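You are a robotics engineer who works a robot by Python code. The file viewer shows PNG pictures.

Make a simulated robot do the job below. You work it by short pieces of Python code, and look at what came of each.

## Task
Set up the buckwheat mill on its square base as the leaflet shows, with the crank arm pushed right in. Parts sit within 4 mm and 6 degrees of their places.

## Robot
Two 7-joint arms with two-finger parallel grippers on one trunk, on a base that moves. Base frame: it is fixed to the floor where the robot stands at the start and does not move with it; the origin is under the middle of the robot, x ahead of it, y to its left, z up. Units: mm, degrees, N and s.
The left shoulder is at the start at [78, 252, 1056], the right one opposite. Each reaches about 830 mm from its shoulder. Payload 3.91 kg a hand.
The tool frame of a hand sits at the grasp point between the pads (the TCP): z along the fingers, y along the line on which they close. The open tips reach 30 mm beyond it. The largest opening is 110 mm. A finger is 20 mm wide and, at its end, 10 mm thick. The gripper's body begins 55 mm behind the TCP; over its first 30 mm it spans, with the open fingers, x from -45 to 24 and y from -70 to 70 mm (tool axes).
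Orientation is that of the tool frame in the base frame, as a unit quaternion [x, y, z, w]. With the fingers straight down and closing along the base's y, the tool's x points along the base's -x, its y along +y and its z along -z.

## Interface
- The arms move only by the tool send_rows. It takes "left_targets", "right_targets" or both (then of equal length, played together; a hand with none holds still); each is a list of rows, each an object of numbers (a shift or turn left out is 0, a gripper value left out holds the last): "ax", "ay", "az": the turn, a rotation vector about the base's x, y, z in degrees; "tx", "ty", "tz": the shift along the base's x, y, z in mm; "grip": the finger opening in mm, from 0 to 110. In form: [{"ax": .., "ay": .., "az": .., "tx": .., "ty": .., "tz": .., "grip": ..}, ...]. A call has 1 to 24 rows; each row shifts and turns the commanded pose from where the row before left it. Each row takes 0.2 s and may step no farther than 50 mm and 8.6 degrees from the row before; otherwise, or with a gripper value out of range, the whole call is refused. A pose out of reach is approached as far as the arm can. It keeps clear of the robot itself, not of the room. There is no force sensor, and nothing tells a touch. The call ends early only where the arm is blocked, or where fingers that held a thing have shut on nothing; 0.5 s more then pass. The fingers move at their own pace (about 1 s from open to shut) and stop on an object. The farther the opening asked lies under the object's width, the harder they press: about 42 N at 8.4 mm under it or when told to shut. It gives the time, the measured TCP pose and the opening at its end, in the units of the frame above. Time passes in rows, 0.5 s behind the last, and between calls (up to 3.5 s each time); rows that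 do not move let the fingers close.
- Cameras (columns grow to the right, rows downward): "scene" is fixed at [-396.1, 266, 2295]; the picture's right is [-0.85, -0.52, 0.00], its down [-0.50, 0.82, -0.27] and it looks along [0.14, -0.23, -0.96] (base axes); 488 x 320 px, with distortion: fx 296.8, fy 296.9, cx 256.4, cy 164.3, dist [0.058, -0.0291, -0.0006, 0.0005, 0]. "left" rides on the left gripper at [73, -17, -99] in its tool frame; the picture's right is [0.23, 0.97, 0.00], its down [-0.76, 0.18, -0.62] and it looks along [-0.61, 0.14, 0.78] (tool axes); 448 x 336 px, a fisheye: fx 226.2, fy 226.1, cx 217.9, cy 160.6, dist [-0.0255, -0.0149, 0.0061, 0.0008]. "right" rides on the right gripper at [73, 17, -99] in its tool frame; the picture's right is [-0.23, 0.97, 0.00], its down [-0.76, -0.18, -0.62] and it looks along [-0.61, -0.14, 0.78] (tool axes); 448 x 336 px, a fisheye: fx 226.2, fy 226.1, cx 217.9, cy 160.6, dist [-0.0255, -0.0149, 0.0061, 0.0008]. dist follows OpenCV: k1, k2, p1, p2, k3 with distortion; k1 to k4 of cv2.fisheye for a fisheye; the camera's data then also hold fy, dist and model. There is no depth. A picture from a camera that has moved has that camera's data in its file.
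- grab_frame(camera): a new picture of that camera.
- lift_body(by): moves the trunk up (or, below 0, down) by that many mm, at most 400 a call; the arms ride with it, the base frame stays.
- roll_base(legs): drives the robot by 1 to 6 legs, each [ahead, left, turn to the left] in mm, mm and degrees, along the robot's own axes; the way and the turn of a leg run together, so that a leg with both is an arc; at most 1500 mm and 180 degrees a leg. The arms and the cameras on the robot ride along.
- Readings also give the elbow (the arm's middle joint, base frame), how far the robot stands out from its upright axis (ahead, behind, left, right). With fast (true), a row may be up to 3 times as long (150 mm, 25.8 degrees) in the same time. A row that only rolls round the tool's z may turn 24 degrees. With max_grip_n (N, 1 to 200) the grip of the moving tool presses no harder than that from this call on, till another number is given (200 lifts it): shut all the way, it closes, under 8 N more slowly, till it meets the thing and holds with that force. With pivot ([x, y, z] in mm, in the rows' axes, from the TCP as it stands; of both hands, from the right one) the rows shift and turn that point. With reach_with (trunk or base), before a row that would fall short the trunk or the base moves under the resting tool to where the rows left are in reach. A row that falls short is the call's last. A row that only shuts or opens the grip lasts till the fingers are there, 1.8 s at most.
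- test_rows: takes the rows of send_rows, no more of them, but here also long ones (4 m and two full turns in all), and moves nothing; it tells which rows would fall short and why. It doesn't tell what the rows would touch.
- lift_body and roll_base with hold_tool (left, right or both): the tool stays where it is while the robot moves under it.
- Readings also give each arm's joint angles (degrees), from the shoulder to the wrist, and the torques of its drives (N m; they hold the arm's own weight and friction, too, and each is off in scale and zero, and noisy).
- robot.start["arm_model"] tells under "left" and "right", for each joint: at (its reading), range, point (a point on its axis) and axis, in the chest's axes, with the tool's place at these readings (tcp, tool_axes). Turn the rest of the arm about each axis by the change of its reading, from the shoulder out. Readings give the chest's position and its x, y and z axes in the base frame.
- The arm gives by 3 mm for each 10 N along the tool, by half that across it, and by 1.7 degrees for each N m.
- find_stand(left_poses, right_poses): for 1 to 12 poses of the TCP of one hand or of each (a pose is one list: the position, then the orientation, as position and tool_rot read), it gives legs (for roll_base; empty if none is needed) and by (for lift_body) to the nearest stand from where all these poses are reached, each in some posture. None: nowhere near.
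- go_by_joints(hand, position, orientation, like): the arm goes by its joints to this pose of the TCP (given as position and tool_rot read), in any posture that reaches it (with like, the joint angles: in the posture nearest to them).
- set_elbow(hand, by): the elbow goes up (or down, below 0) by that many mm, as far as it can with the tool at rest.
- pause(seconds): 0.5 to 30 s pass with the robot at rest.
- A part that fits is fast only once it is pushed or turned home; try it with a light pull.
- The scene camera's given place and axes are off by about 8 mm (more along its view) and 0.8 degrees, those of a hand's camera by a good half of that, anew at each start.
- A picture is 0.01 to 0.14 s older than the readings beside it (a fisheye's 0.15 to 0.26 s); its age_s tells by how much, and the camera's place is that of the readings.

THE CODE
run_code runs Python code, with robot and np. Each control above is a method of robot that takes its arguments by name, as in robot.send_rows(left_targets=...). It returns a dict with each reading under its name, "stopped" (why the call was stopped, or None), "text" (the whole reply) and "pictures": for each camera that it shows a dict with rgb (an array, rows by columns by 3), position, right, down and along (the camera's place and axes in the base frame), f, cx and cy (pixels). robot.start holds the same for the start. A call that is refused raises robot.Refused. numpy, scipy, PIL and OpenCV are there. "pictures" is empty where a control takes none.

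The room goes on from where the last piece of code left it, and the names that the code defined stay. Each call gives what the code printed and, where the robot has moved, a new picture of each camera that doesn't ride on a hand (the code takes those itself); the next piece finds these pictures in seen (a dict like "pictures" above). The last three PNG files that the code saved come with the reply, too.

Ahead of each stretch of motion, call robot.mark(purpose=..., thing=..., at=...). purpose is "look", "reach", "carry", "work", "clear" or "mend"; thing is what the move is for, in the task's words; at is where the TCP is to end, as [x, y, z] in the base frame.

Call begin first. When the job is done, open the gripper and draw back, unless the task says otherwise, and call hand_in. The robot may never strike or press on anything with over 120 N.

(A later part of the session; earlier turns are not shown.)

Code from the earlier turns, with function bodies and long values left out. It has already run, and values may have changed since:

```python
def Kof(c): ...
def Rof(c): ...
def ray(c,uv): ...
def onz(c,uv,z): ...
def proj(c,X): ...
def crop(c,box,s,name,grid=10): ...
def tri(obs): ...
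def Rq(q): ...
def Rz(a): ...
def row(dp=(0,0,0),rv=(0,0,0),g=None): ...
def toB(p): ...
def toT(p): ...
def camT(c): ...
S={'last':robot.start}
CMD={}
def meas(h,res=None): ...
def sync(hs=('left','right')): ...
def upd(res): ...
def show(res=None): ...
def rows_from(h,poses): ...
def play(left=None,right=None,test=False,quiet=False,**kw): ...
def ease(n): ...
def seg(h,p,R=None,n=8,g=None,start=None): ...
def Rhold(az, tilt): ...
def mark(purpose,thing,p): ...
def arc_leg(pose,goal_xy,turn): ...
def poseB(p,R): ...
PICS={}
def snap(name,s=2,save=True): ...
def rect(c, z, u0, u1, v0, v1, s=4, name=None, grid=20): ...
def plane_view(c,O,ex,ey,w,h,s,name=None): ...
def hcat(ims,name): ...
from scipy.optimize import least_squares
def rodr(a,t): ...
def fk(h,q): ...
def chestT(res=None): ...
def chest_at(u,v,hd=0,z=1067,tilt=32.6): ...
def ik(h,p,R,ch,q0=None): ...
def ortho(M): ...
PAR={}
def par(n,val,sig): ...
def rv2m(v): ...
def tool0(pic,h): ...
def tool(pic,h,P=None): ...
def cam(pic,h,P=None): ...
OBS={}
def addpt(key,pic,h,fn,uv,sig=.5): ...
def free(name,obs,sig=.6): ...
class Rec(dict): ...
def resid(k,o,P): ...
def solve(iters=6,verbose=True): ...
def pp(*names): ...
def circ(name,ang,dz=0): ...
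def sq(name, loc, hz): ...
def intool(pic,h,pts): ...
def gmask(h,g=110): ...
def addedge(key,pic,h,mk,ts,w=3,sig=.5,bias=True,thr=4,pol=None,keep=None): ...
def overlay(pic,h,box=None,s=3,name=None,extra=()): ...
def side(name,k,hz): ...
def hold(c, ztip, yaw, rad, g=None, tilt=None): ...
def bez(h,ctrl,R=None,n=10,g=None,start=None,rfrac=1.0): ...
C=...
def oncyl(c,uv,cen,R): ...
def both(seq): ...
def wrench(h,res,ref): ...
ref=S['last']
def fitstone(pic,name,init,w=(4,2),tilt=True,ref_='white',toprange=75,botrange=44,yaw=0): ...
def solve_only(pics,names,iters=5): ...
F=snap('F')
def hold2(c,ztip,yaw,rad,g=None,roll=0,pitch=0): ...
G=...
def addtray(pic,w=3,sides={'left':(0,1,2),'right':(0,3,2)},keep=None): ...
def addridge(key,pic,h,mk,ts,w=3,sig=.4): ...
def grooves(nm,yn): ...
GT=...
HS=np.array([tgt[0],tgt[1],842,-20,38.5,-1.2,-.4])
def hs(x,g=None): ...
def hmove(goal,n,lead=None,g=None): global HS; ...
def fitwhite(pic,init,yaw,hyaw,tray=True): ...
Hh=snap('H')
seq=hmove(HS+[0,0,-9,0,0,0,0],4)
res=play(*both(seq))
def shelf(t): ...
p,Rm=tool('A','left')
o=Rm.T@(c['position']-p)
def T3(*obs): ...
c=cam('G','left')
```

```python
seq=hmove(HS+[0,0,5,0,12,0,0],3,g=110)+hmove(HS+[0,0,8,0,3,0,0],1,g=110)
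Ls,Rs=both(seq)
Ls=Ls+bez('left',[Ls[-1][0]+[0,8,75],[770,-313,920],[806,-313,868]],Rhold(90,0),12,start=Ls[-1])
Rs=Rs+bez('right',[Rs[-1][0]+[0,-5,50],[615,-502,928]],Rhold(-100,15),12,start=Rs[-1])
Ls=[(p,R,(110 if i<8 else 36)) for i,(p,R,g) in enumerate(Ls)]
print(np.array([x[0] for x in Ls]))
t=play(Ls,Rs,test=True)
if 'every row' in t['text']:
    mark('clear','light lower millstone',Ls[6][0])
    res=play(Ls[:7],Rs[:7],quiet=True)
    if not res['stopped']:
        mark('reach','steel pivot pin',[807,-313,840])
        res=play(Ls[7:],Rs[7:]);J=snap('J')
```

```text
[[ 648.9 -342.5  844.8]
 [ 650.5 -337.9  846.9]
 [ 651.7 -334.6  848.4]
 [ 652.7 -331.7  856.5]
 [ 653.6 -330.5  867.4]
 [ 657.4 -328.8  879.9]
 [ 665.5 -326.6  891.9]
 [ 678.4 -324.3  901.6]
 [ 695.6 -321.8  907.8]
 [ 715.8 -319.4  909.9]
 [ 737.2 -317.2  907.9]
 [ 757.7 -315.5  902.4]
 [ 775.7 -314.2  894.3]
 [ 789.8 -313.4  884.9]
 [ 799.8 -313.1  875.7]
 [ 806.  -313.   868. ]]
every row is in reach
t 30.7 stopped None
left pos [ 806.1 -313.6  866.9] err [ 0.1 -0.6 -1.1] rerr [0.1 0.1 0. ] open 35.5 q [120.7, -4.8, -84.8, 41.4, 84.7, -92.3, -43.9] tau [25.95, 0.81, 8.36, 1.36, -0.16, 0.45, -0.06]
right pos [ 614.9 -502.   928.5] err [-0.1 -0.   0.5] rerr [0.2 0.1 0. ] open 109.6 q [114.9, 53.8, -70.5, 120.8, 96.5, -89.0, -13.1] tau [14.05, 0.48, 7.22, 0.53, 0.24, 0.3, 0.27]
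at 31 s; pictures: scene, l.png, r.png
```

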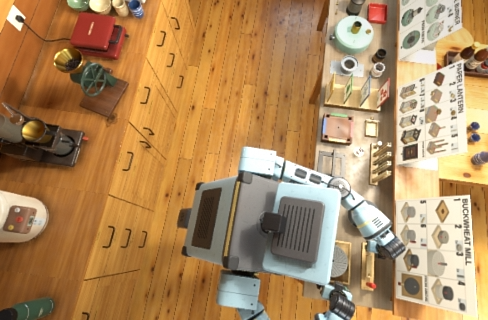

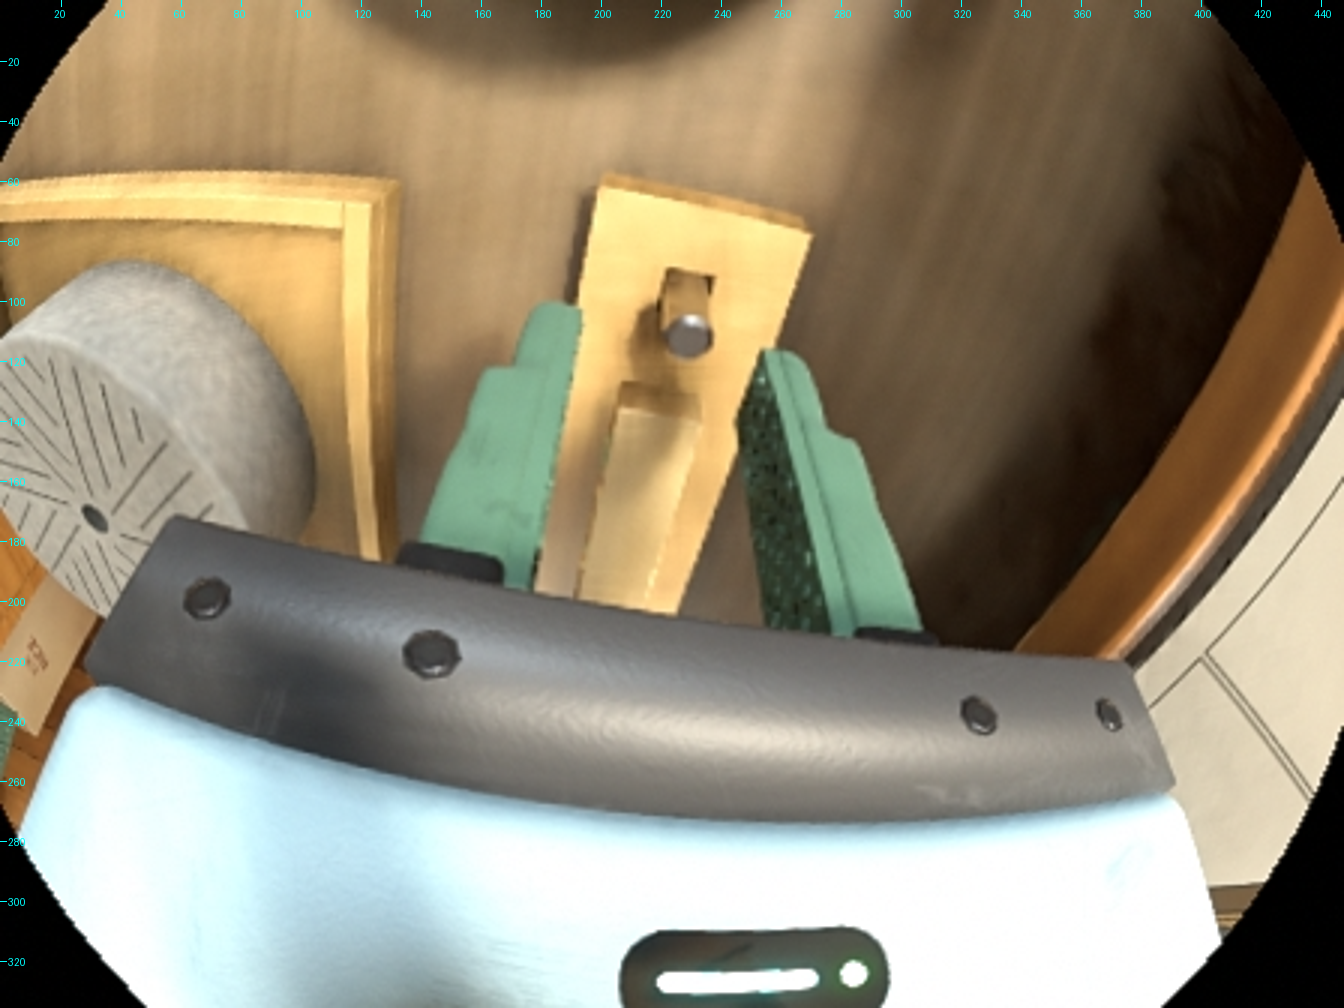

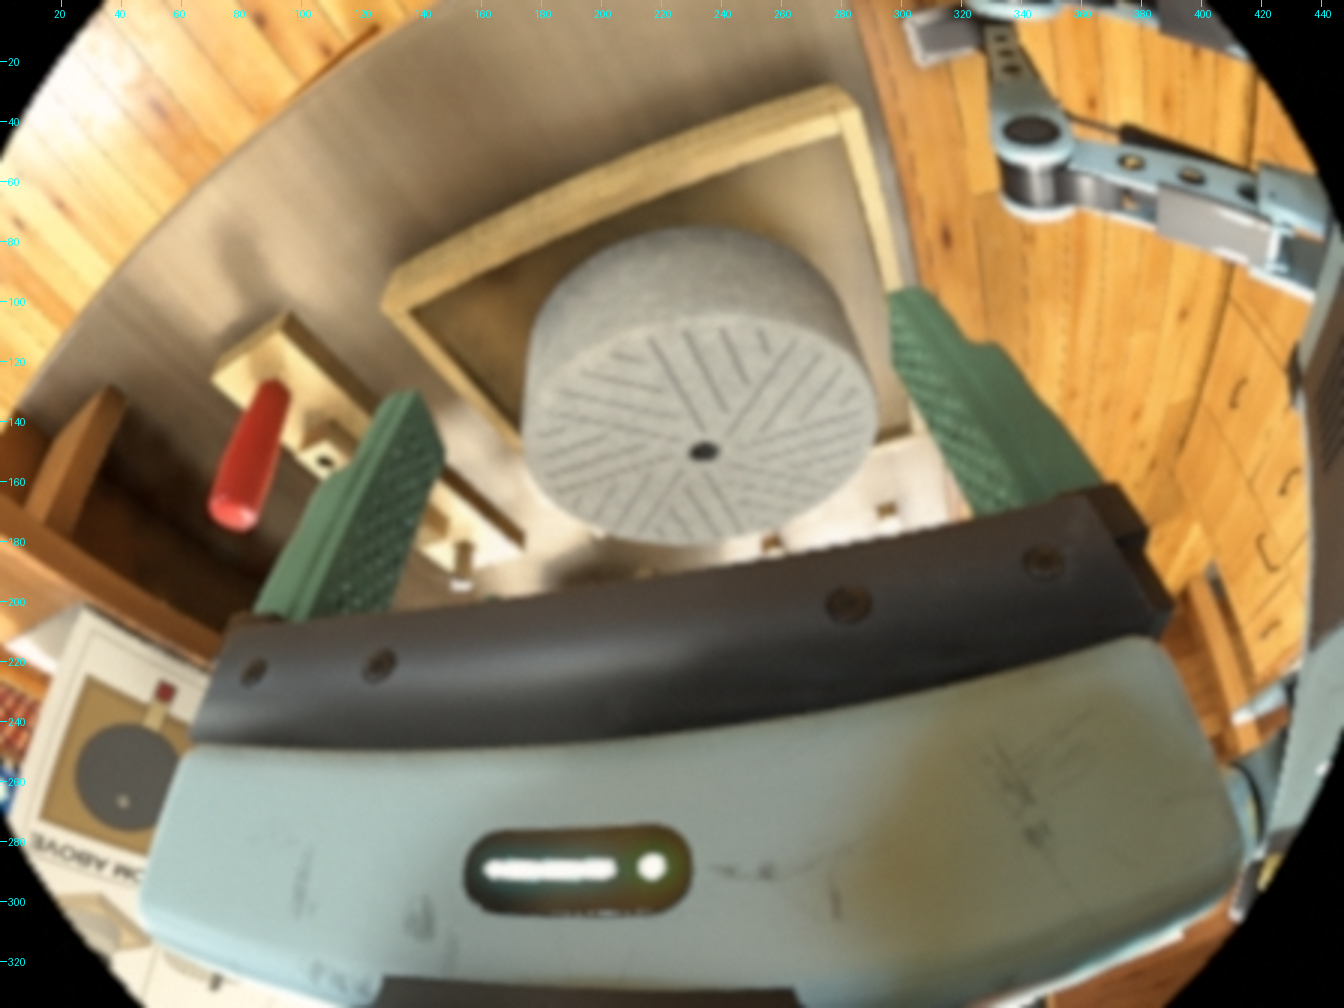

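```python
par('w2',[631.4,-396.4,845,0,0],[5,5,5,.2,.2]);par('wyaw2',.5,2)
def wcirc(t,bot=False,nm='w2',ref_='white',hh='wh'):
    a=np.radians(t)
    def f(P):
        r=P[ref_][3];x=P[nm];return x[:3]+np.c_[r*np.cos(a),r*np.sin(a),np.full(len(a),-P[hh][0] if bot else 0)]@rv2m(np.array([x[3],x[4],0])).T
    return f
whole2=lambda P:P['w2'][:3]+[0,0,P['gr'][2]-.3]
for k in [k for k in OBS if k[0]=='whole']: OBS[k]['fn']=lambda P:P['white'][:3]+[0,0,P['gr'][2]-.3]; OBS[k]['sig']=.8
for w_ in (3,1.5):
    for h,az in (('left',45),('right',-100)):
        addridge('gr','J',h,grooves('w2','wyaw2'),GT,w=min(2,w_))
        addedge('wbot','J',h,lambda t:wcirc(t,True),az+np.arange(-56,57,8),w=w_,bias='w')
    addtray('J',w=w_,sides={'right':(0,3,2)})
    addedge('rimin1','J','left',lambda t:side('tray',1,'rimin')(t),np.linspace(.05,.6,8),w=w_,bias='rimin')
    addedge('rimin0','J','left',lambda t:side('tray',0,'rimin')(t),np.linspace(.3,.95,8),w=w_,bias='rimin')
    solve_only(['J'],['w2','wyaw2'])
OBS.pop(('pintop','C','right'))
for p,h,uv in [('G','left',(424,95.6)),('H','left',(433.2,102.2)),('J','left',(228.8,112.6)),('J','right',(153.5,194.7))]: addpt('pintop',p,h,lambda P:P['pintop'],uv,.6)
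free('rackFL',[('G','left',(390.2,43.8)),('H','left',(399.5,48)),('C','right',(36.5,79.5)),('J','left',(199.3,61.3))])
free('rackBL',[('G','left',(434.2,56)),('C','right',(13.3,99)),('J','left',(271,78))])
for p,h,uv in [('G','left',(372.3,172.1)),('G','right',(94,191)),('J','right',(108,153.5))]: addpt('crankhole',p,h,lambda P:P['crankhole'],uv,.6)
solve(4,1.0)
pp('m_left','m_right','tray','w2','pintop','rackFL','rackBL','crankhole','shelf','dark','d_J_left','d_J_right')
p,Rm=tool('J','left');g=35.5
ex=[p+np.array([[10,s*g/2,-40],[10,s*g/2,30],[-10,s*g/2,30],[-10,s*g/2,-40]])@Rm.T for s in (-1,1)]+[shelf(np.arange(-450,-250,10.))(PAR)]
overlay('J','left',(170,50,300,170),9,'l.png',ex);overlay('J','left',None,3,'r.png',ex);
```

```text
no edge rimin0 J left
  big ('dbot', 'A', 'left') 1.4
  big ('dbot', 'A', 'right') 1.26
  big ('rim3', 'A', 'left') 1.15
m_left [-1.49, -0.18, 7.56, -0.85, 0.01, -0.32] +- [0.3, 0.27, 0.37, 0.08, 0.08, 0.07]
m_right [0.55, 2.36, -4.6, -0.29, 0.09, 0.05] +- [0.36, 0.31, 0.43, 0.08, 0.09, 0.07]
tray [631.28, -396.62, 0.79] +- [0.26, 0.29, 0.09]
w2 [631.81, -397.43, 845.8, 0.05, -0.01] +- [0.31, 0.43, 0.41, 0.14, 0.15]
pintop [810.51, -314.11, 821.07] +- [0.62, 0.55, 0.64]
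rackFL [782.73, -289.91, 792.44] +- [0.63, 0.51, 0.82]
rackBL [838.97, -288.64, 793.23] +- [0.93, 0.63, 1.11]
crankhole [811.91, -432.31, 809.34] +- [0.69, 0.59, 0.62]
shelf [879.79, 890.39, 0.46] +- [1.33, 0.67, 0.2]
dark [773.3, -159.6, 841.18, 69.29] +- [0.45, 0.43, 0.41, 0.26]
d_J_left [-0.97, -0.39, -0.44, 0.02, -0.05, 0.02] +- [0.44, 0.38, 0.47, 0.1, 0.09, 0.08]
d_J_right [0.18, 0.22, 0.1, 0.02, 0.05, -0.04] +- [0.34, 0.39, 0.4, 0.09, 0.08, 0.08]
at 31 s; pictures: l.png, r.png
```

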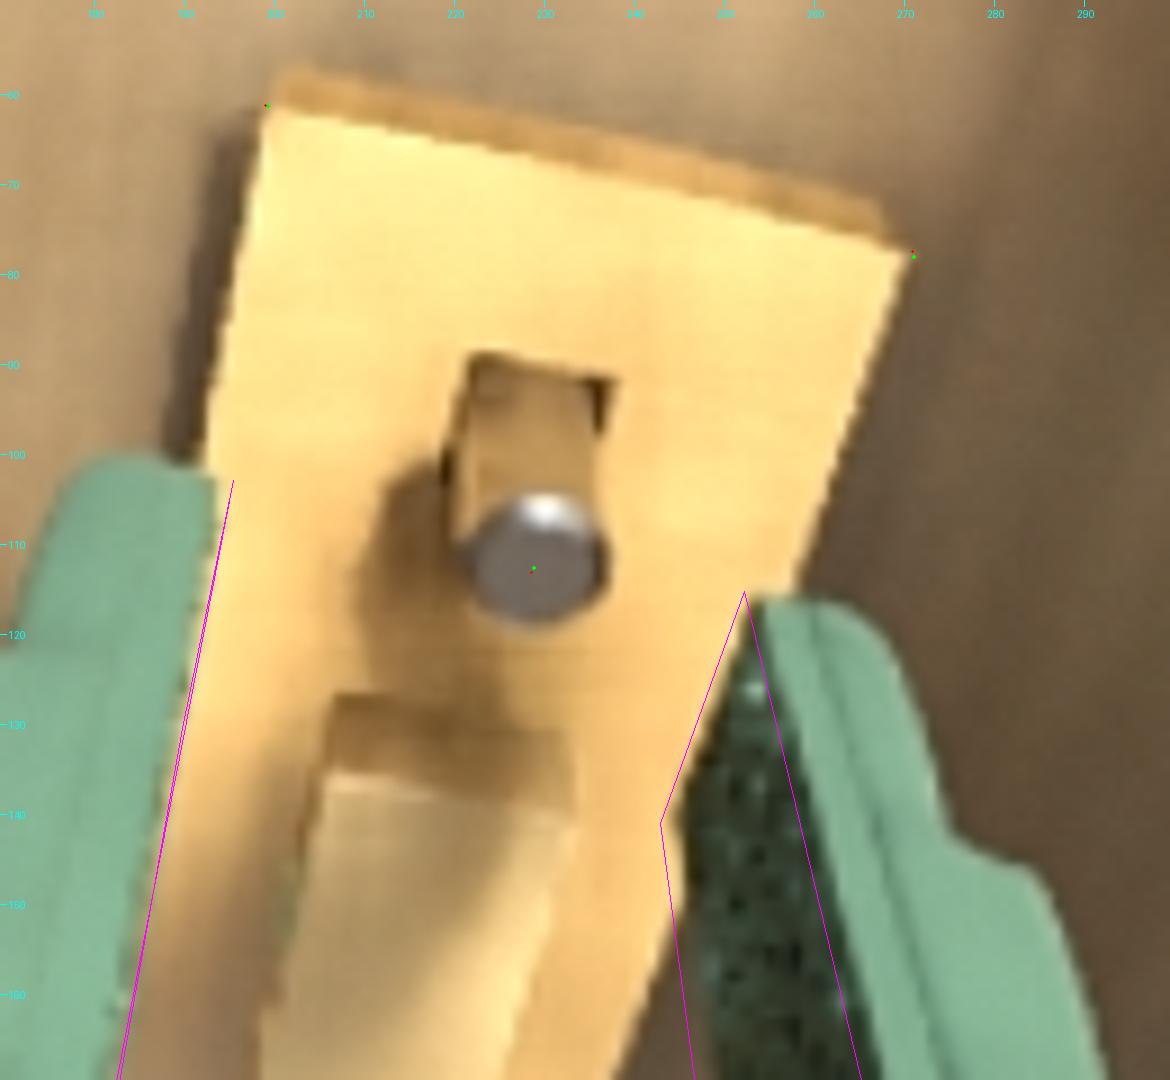

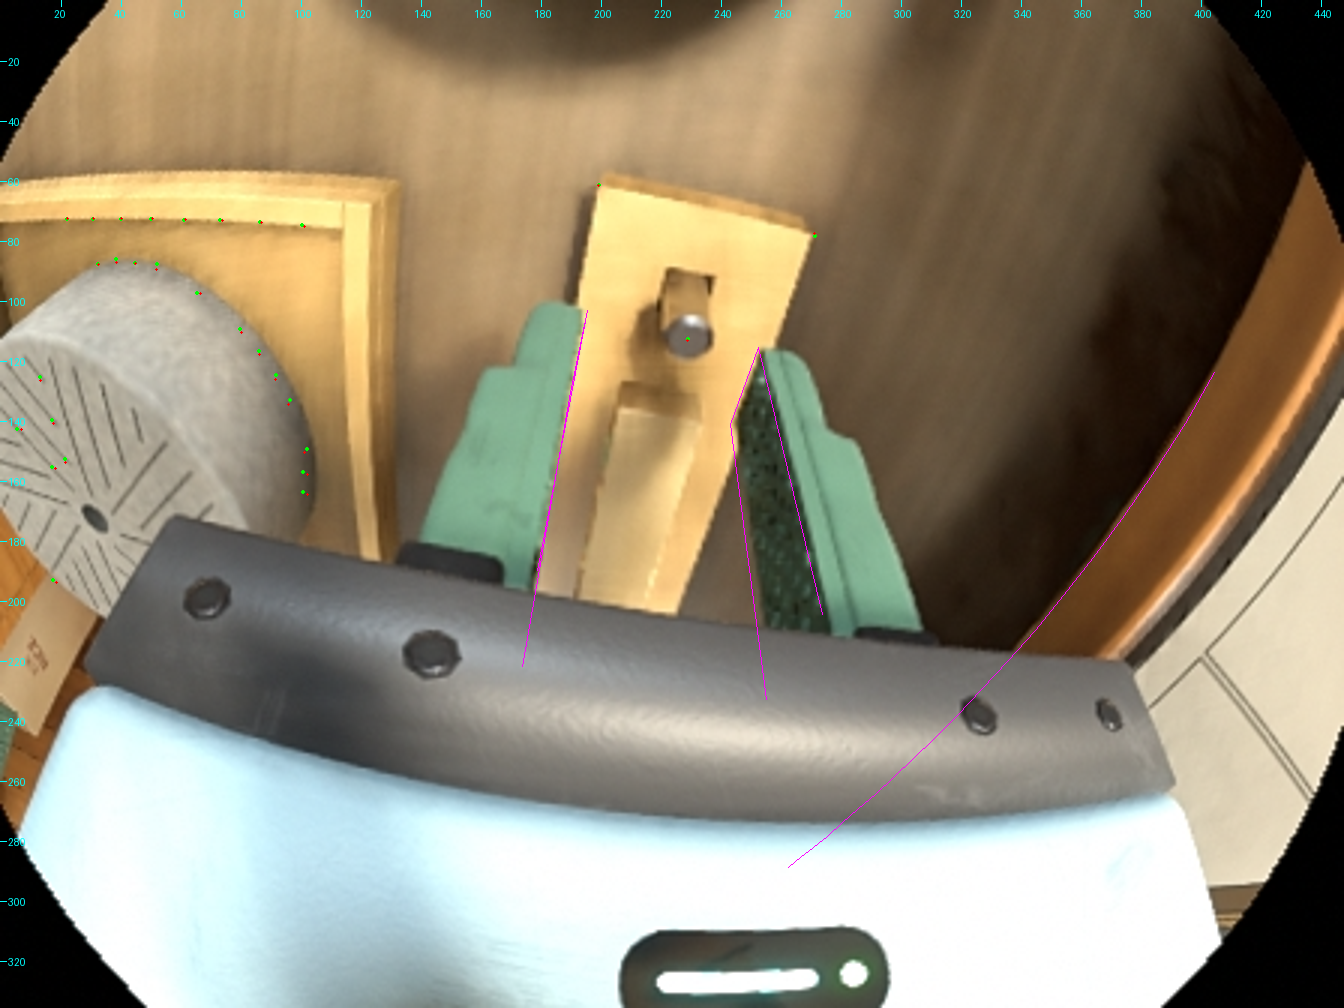

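```python
par('pad',[0.5,0,0],[1,.5,.7])
def fingers(pic,h,sel,g):
    def f(P):
        p,Rm=tool(pic,h,P);a=P['pad'];pts=np.array([[x*(10+a[1]),y*(g/2+a[0]),30+a[2]] for y in (-1,1) for x in (1,-1)])[sel];return p+pts@Rm.T
    return f
OBS['fing','A','left']['fn']=fingers('A','left',[0,1,2,3],110);OBS['fing','A','right']['fn']=fingers('A','right',[0,1,2,3],110)
addpt('fing','J','left',fingers('J','left',[0,2,3],35.5),[(194,102),(253,116),(244.2,140.5)],.5)
solve(3,1.5);pp('pad','m_left','m_right','tray','w2','pintop','d_J_left','white','dark')
PIN=PAR['pintop'].copy()
off=tool('J','left')[0]-CMD['left'][0];print('off',off)
gp=np.array([PIN[0]+.3,PIN[1],PIN[2]-12+30]);Rv=Rhold(90,0)
Ls=bez('left',[gp+[0,0,12],gp],Rv,5,g=28)+[(gp,Rv,0)]
mark('reach','steel pivot pin',gp)
res=play(Ls)
K=snap('K')
```

```text
pad [1.16, -0.15, 1.32] +- [0.19, 0.12, 0.51]
m_left [-1.54, -0.41, 6.49, -0.84, 0.01, -0.33] +- [0.26, 0.37, 0.53, 0.08, 0.08, 0.07]
m_right [0.59, 1.96, -5.61, -0.33, 0.12, 0.04] +- [0.34, 0.41, 0.55, 0.08, 0.09, 0.07]
tray [631.1, -396.64, 0.81] +- [0.25, 0.27, 0.08]
w2 [631.56, -397.51, 845.83, 0.08, -0.01] +- [0.31, 0.42, 0.51, 0.14, 0.15]
pintop [810.83, -313.66, 821.11] +- [0.61, 0.54, 0.71]
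d_J_left [-0.56, -0.55, -0.61, 0.02, -0.07, 0.04] +- [0.45, 0.38, 0.47, 0.1, 0.09, 0.08]
white [603.23, -162.14, 841.28, 69.79] +- [0.29, 0.35, 0.48, 0.16]
dark [773.48, -159.0, 841.12, 69.52] +- [0.43, 0.43, 0.51, 0.26]
off [-0.8 -1.5 -1.4]
t 32.5 stopped None
left pos [ 811.6 -313.5  837.7] err [ 0.5  0.1 -1.4] rerr [0.1 0.2 0. ] open 10.6 q [118.1, -6.7, -85.3, 36.9, 83.1, -89.8, -46.5] tau [25.84, 0.01, 8.27, 0.78, -0.26, 0.56, -0.12]
right pos [ 614.6 -501.8  928.3] err [-0.4  0.2  0.3] rerr [0.2 0.1 0. ] open 109.6 q [114.9, 53.8, -70.5, 120.8, 96.5, -89.0, -13.0] tau [13.91, 1.24, 7.36, 0.26, 0.28, 0.3, 0.18]
at 33 s; pictures: scene, l.png, r.png
```

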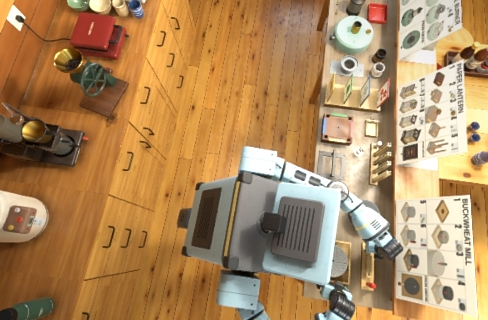

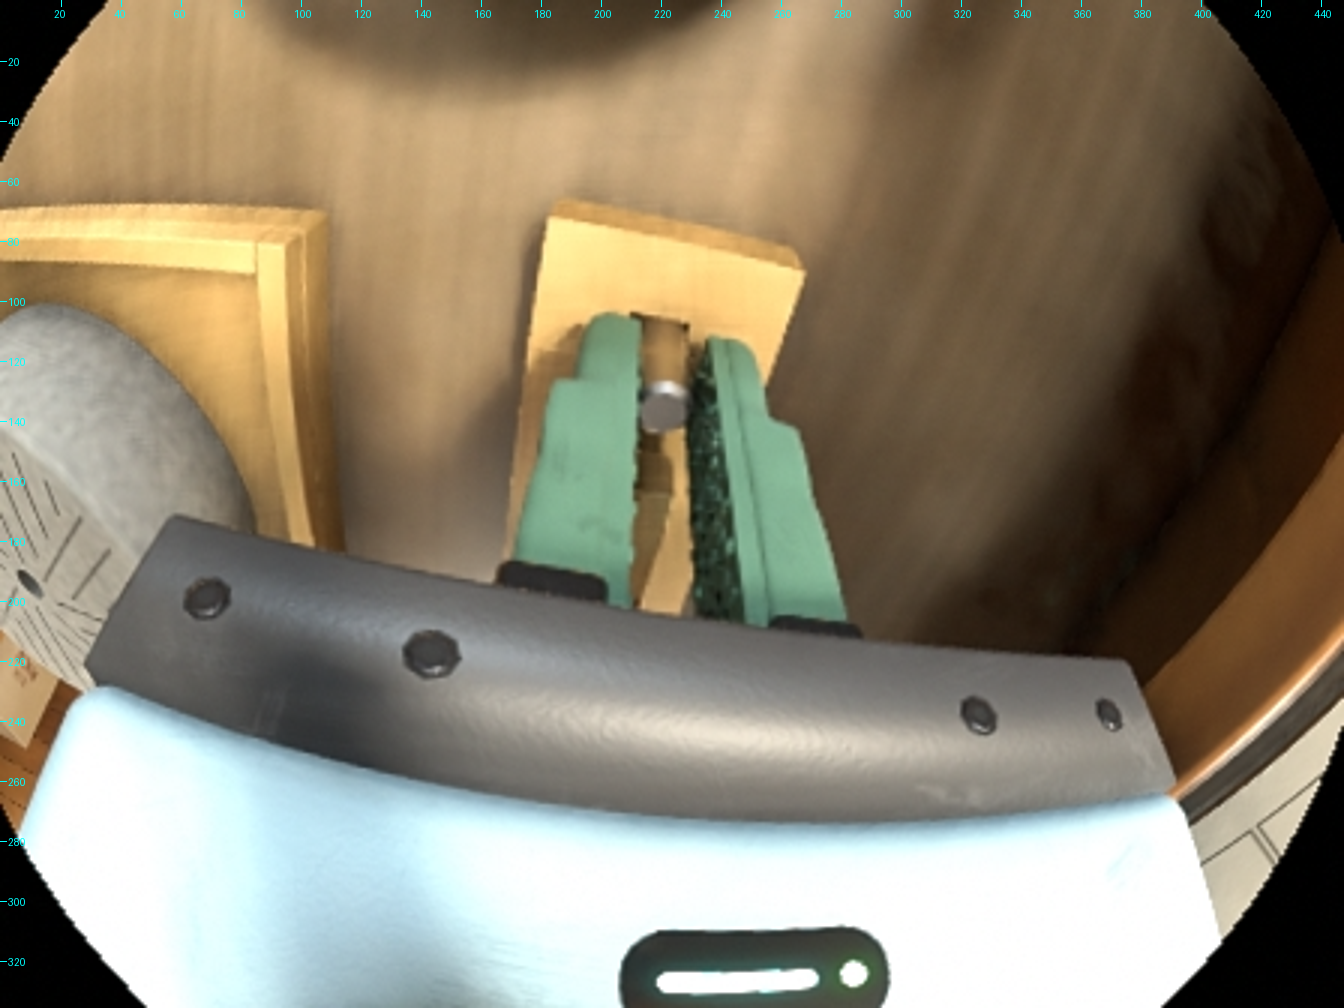

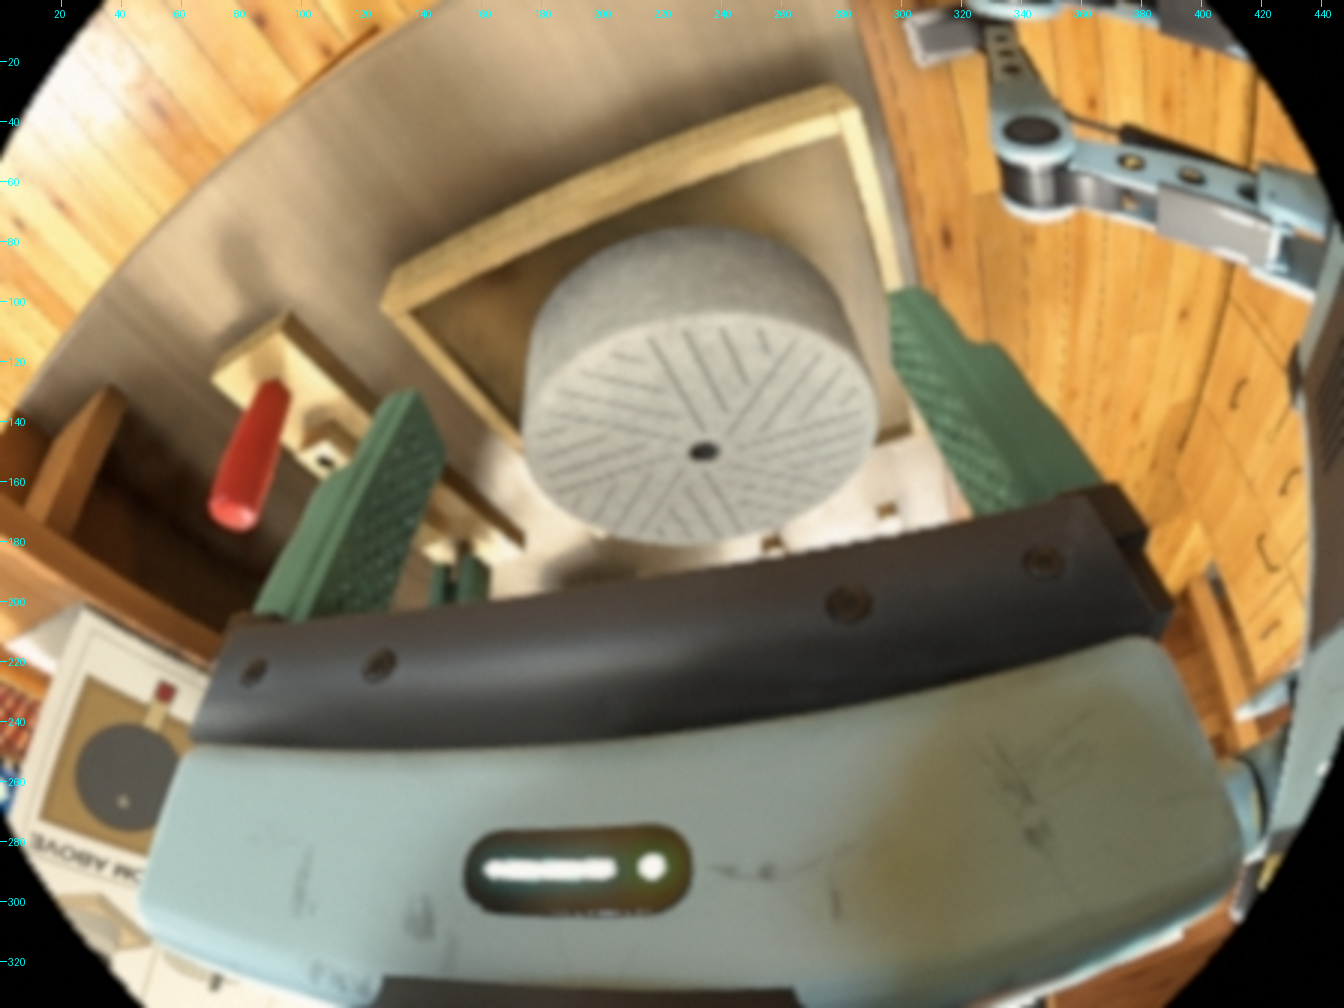

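```python
hp=np.array([PAR['w2'][0],PAR['w2'][1],912.])
Ls=bez('left',[gp+[0,0,45],gp+[0,0,90],hp+[70,30,28],hp+[0,0,20],hp],Rv,15)
print(np.array([x[0] for x in Ls]))
t=play(Ls,test=True)
if 'every row' in t['text']:
    mark('carry','steel pivot pin',hp-[0,0,30])
    res=play(Ls);M=snap('M')
    hcat([crop(M['left'],(195,80,255,155),12,None,5),crop(M['right'],(205,125,265,200),12,None,5)],'crop.png')
```

```text
[[ 811.1 -313.7  848. ]
 [ 810.4 -314.   859.3]
 [ 807.9 -315.2  872.2]
 [ 802.2 -318.   885.7]
 [ 791.7 -323.1  898.7]
 [ 775.9 -330.7  910.1]
 [ 755.1 -340.6  919.1]
 [ 730.8 -352.1  925.3]
 [ 705.3 -364.   928.6]
 [ 681.4 -375.1  929.1]
 [ 661.3 -384.3  927.4]
 [ 646.4 -391.   924.2]
 [ 637.1 -395.1  920. ]
 [ 632.6 -397.   915.8]
 [ 631.6 -397.5  912. ]]
every row is in reach
t 35.8 stopped None
left pos [ 631.4 -396.6  911.4] err [-0.1  0.9 -0.6] rerr [0.1 0.1 0. ] open 10.6 q [123.3, -1.9, -83.7, 82.6, 90.1, -96.6, -5.3] tau [20.96, 0.46, 13.2, 0.43, -0.09, 0.43, -0.13]
right pos [ 614.8 -501.9  928.2] err [-0.2  0.1  0.2] rerr [0.2 0.1 0. ] open 109.6 q [114.6, 53.8, -70.7, 120.8, 96.3, -88.8, -13.1] tau [14.51, 1.37, 7.13, 0.68, 0.3, 0.33, 0.21]
at 36 s; pictures: scene, l.png, r.png, crop.png
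```

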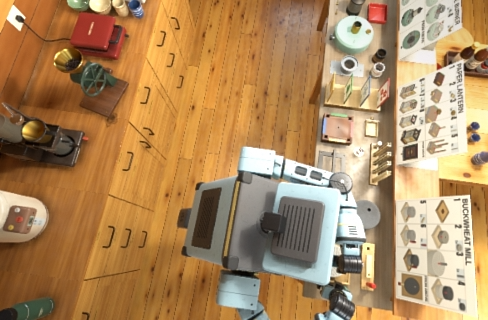

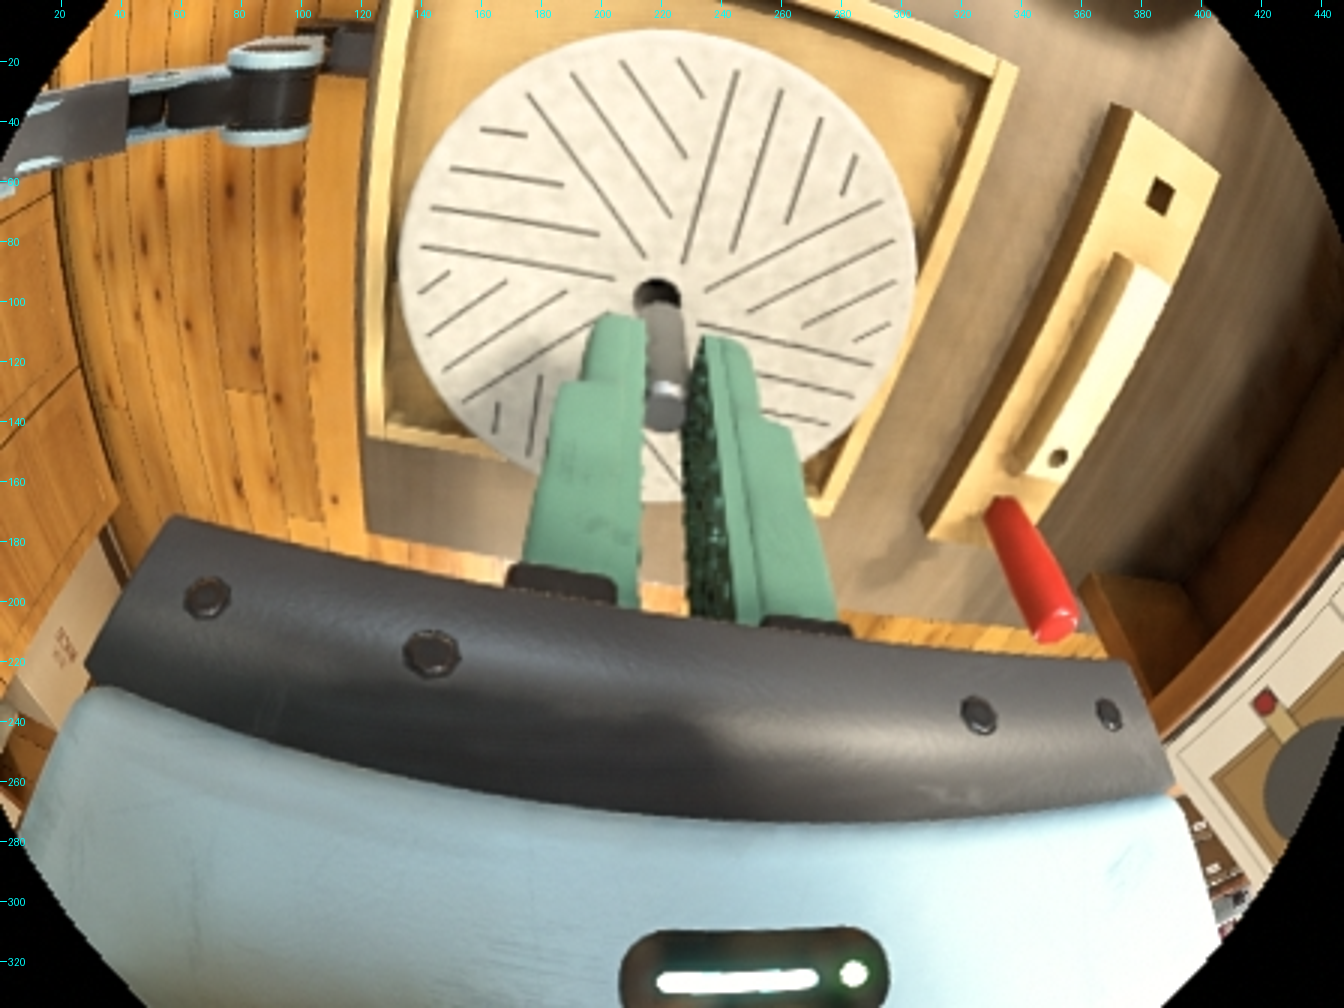

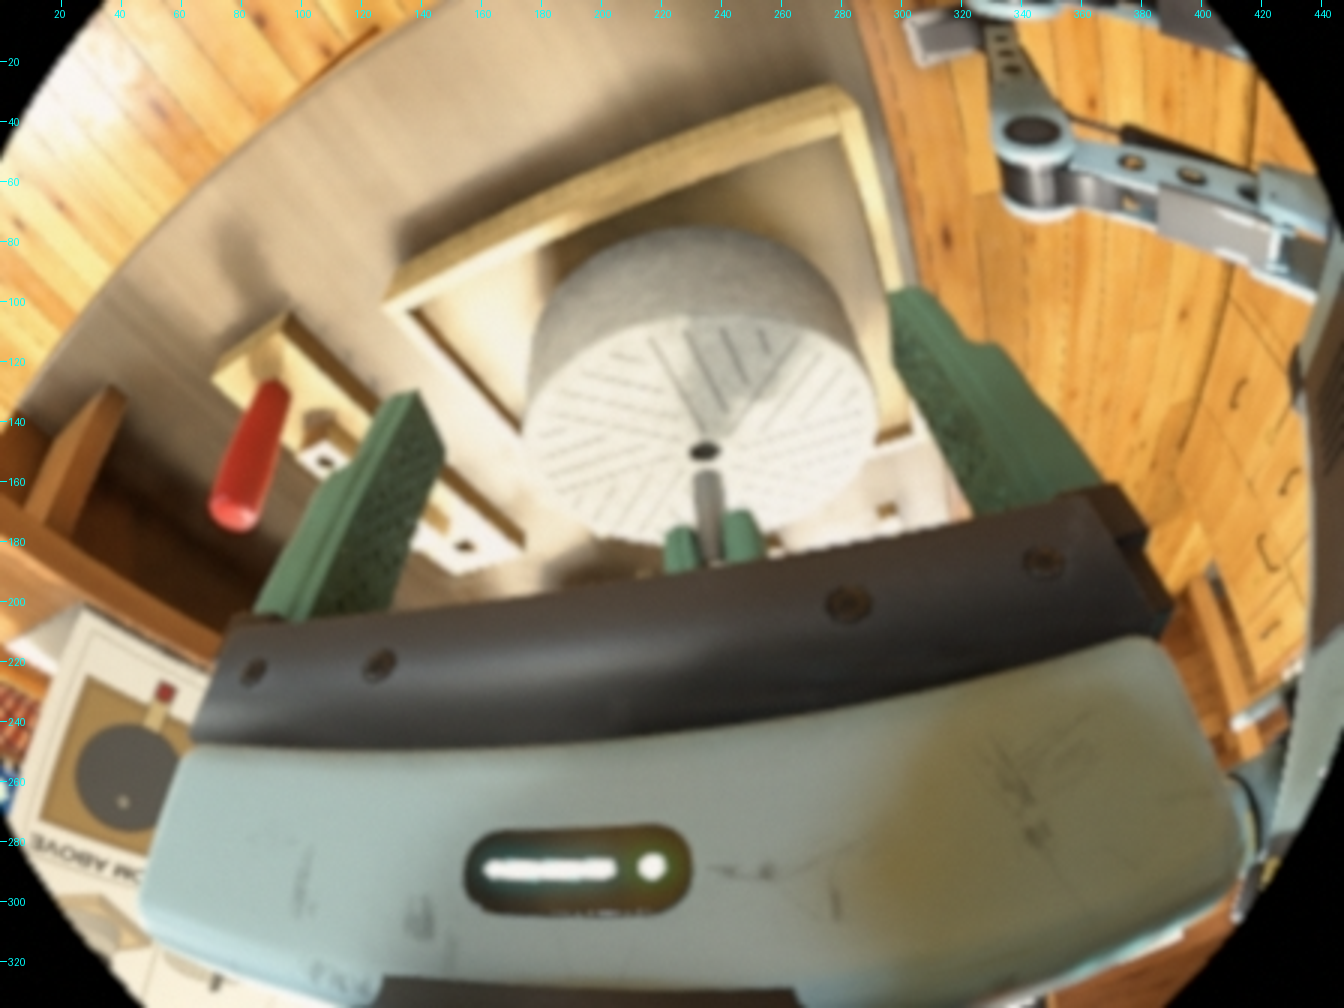

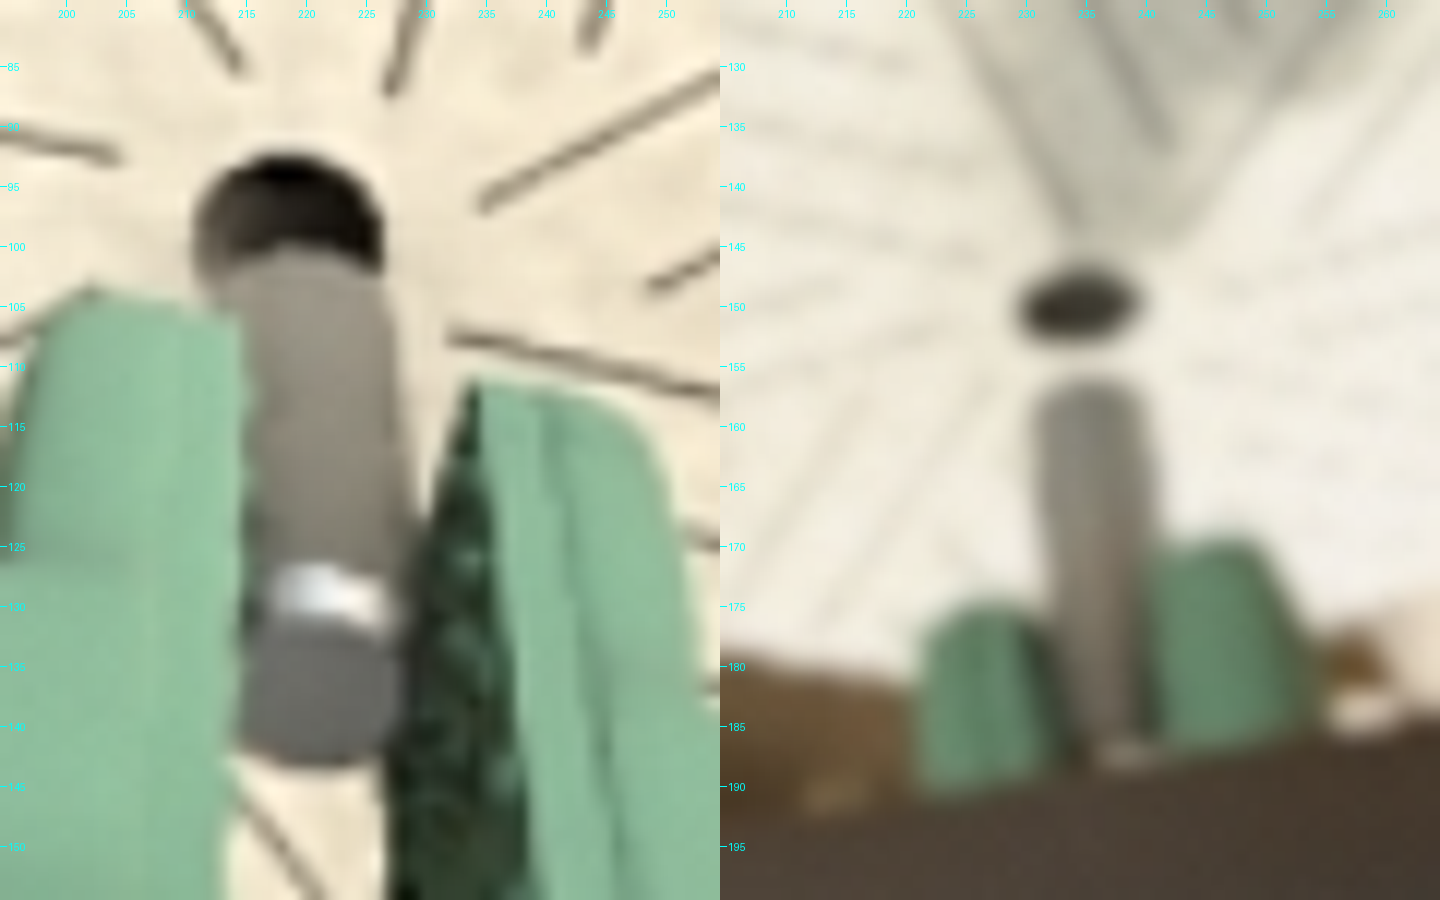

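```python
for w_ in (2,1.5):
    for h in ('left','right'): addridge('gr','M',h,grooves('w2','wyaw2'),GT,w=w_)
    addedge('wtop','M','left',lambda t:wcirc(t),np.arange(0,181,8),w=w_,bias='w')
    addtray('M',w=w_,sides={'right':(0,3,2)})
    solve_only(['M'],[])
addpt('crankhole','M','left',lambda P:P['crankhole'],(352.5,152.3),.6)
addpt('rackFL','M','left',lambda P:P['rackFL'],(378,37),.8);addpt('rackBL','M','left',lambda P:P['rackBL'],(406.5,57.5),.8)
solve(3,1.5);pp('pad','m_left','m_right','w2','gr','d_M_left','d_M_right')
print('hole',T3(('M','left',(218.5,99.3)),('M','right',(234.3,150))),whole2(PAR))
cl,cr=cam('M','left'),cam('M','right')
def toward(c,X,r): d=(c['position']-X)*[1,1,0];return X+r*d/np.linalg.norm(d)
for r_ in (4.5,5.5):
    s=least_squares(lambda X:np.r_[proj(cl,toward(cl,X,r_))[0]-(219.6,99.9),proj(cr,toward(cr,X,r_))[0]-(235.2,155.8)],[631,-397,858]);print('bottom',s.x,s.fun)
s=least_squares(lambda X:np.r_[proj(cl,X)[0]-(221.3,137),proj(cr,toward(cr,X,5)-[0,0,.7])[0]-(238.5,187.3)],[631,-397,890]);print('top',s.x,s.fun)
print(tool('M','left'))
```

```text
pad [1.16, -0.15, 1.24] +- [0.18, 0.12, 0.51]
m_left [-1.51, -0.29, 6.35, -0.83, 0.01, -0.3] +- [0.25, 0.37, 0.52, 0.08, 0.08, 0.07]
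m_right [0.7, 1.96, -5.52, -0.33, 0.1, 0.04] +- [0.33, 0.41, 0.54, 0.08, 0.09, 0.07]
w2 [631.33, -397.15, 845.28, 0.08, 0.05] +- [0.25, 0.33, 0.46, 0.13, 0.11]
gr [-3.81, -11.06, 1.15] +- [0.06, 0.03, 0.11]
d_M_left [0.99, 0.01, 1.52, 0.01, -0.04, -0.05] +- [0.26, 0.36, 0.4, 0.09, 0.09, 0.08]
d_M_right [0.3, 0.17, 0.18, 0.03, -0.01, -0.06] +- [0.3, 0.4, 0.39, 0.09, 0.08, 0.08]
hole (array([ 631.5, -397. ,  845.7]), [0.3, 0.3]) [ 631.3 -397.2  846.1]
bottom [ 631.9 -396.6  857.3] [-0.1 -0.  -0.2  0.1]
bottom [ 632.  -397.1  858.5] [-0.2 -0.1 -0.3  0.1]
top [ 632.8 -396.8  898.6] [-0.1 -0.  -0.2  0.1]
(array([ 632.5, -397.1,  912.7]), array([[ 0.,  1., -0.],
       [ 1., -0.,  0.],
       [ 0., -0., -1.]]))
at 36 s; pictures: none, as the robot has not moved
```

```python
ref=S['last']
p1=hp+[-.6,-.2,-21]
mark('work','steel pivot pin',hp+[-.6,-.2,-33])
res=play(bez('left',[hp+[-.6,-.2,-4],p1],None,6));print(wrench('left',res,ref))
e=meas('left')[0]-CMD['left'][0]
if e[2]<2.5 and not res['stopped']:
    res=play(seg('left',p1+[0,0,-14],None,5));print(wrench('left',res,ref))
N=snap('N',save=False)
hcat([crop(N['left'],(180,80,270,170),8,None,5),crop(N['right'],(205,125,265,185),12,None,5)],'crop.png')
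```

```text
t 37.4 stopped None
left pos [ 631.8 -396.3  889.1] err [ 0.8  1.4 -1.9] rerr [0.  0.2 0. ] open 10.6 q [121.2, -1.7, -84.9, 83.1, 88.3, -95.0, -5.3] tau [20.38, 0.0, 13.84, 0.53, -0.22, 1.0, -0.1]
right pos [ 614.6 -501.5  928.3] err [-0.4  0.5  0.3] rerr [-0.   0.1  0. ] open 109.6 q [114.6, 53.8, -70.7, 120.8, 96.3, -88.8, -13.1] tau [14.03, 0.84, 7.13, 0.35, 0.29, 0.34, 0.21]
[ 0.1 -1.4 -0.6 -0.3 -0.1  0. ]
t 38.6 stopped None
left pos [ 632.8 -396.1  878.2] err [1.9 1.6 1.2] rerr [-0.1  0.1  0.2] open 10.6 q [120.1, -1.6, -85.7, 83.3, 87.2, -94.1, -5.2] tau [18.01, -0.14, 11.58, 0.84, -0.18, 1.07, -0.11]
right pos [ 614.7 -499.9  928.3] err [-0.3  2.1  0.3] rerr [-0.   0.1  0. ] open 109.6 q [114.6, 53.8, -70.7, 120.8, 96.3, -88.8, -13.1] tau [13.75, 0.98, 7.25, 0.31, 0.25, 0.33, 0.17]
[-1.2 -1.  -7.2 -0.5 -0.4  0. ]
at 39 s; pictures: scene, crop.png
```

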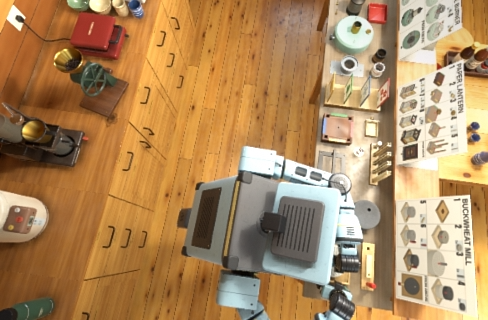

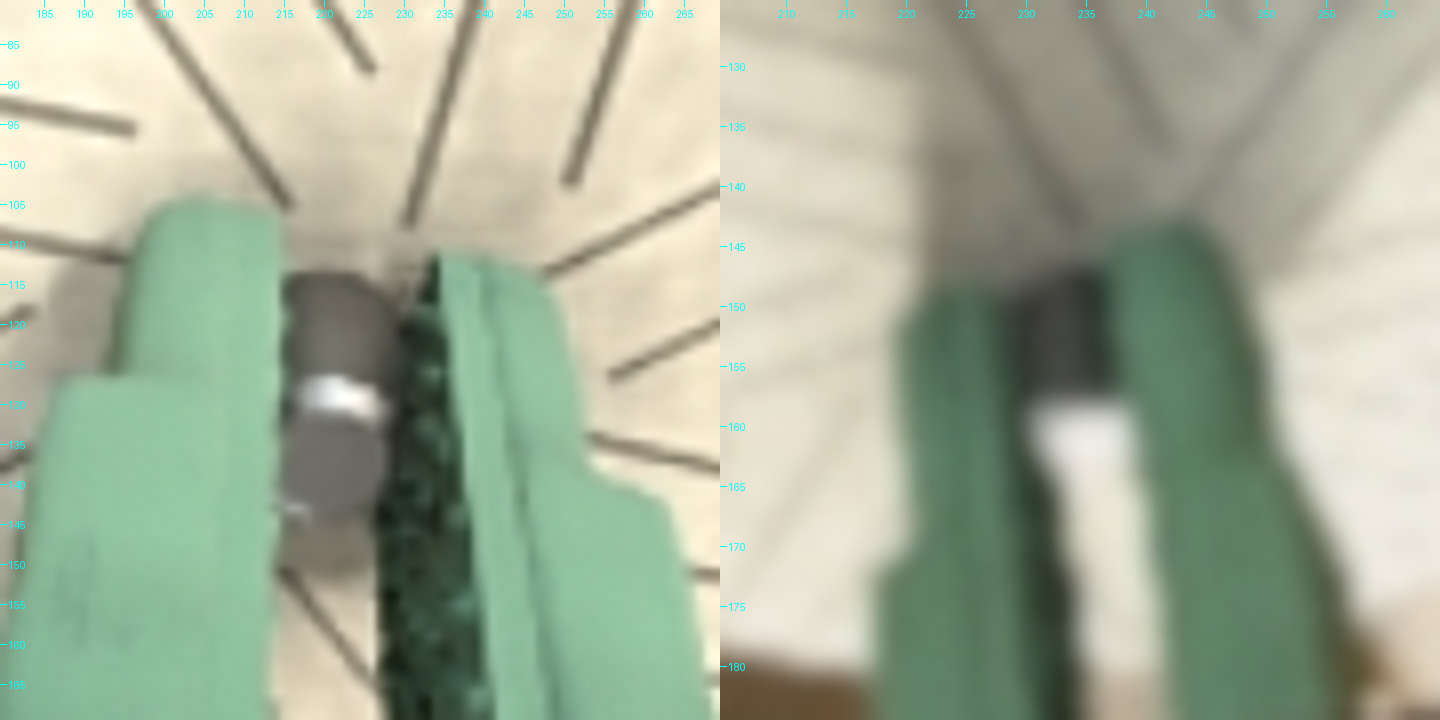

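```python
p2=CMD['left'][0].copy()
res=play(seg('left',p2+[.5,.3,-8],None,3));print(wrench('left',res,ref))
O=snap('O',save=False)
zc=meas('left')[0][2]
res=play(seg('left',[p2[0]+.5,p2[1]+.3,zc+3.5],None,3));print(wrench('left',res,ref))
Pp=snap('P',save=False)
for pic in 'NOP':
    for w_ in (3,1.5):
        for h in ('left','right'): addridge('gr',pic,h,grooves('w2','wyaw2'),[g for g in GT if g[2]>25],w=w_)
        solve_only([pic],[])
    print(pic,tool(pic,'left')[0])
hcat([crop(PICS[k]['left'],(195,90,250,160),9,None,5) for k in 'NOP'],'l.png');hcat([crop(PICS[k]['right'],(215,135,255,175),12,None,5) for k in 'NOP'],'r.png')
```

```text
t 39.5 stopped None
left pos [ 632.8 -396.1  878.2] err [1.4 1.3 9.2] rerr [-0.2  0.   0.2] open 10.6 q [119.9, -1.5, -85.6, 83.2, 87.0, -94.1, -5.4] tau [9.8, -0.4, 2.71, 0.26, -0.19, 0.95, -0.17]
right pos [ 614.4 -500.2  928.2] err [-0.6  1.8  0.2] rerr [0.2 0.1 0. ] open 109.6 q [114.6, 53.8, -70.7, 120.8, 96.2, -88.7, -13.1] tau [13.52, 1.06, 7.24, 0.28, 0.28, 0.3, 0.21]
[ -0.4  -3.  -31.2   0.1  -0.3  -0. ]
t 40.5 stopped None
left pos [ 632.6 -396.6  878.8] err [ 1.1  0.8 -2.9] rerr [0.  0.2 0.1] open 10.6 q [121.9, -1.5, -86.2, 83.3, 88.9, -93.8, -5.1] tau [20.89, -0.37, 14.18, 0.47, -0.27, 1.06, -0.13]
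right pos [ 615.1 -500.7  930. ] err [0.1 1.3 2. ] rerr [ 0.1 -0.1  0. ] open 109.6 q [115.3, 53.8, -70.2, 120.8, 96.9, -89.3, -13.0] tau [13.47, 0.77, 6.85, 0.34, 0.19, 0.4, 0.21]
[ 0.6 -2.6  0.4 -0.1 -0.1 -0. ]
N [ 631.6 -397.   877.9]
O [ 631.5 -397.   877.3]
P [ 631.5 -397.   877.8]
at 40 s; pictures: scene, l.png, r.png
```

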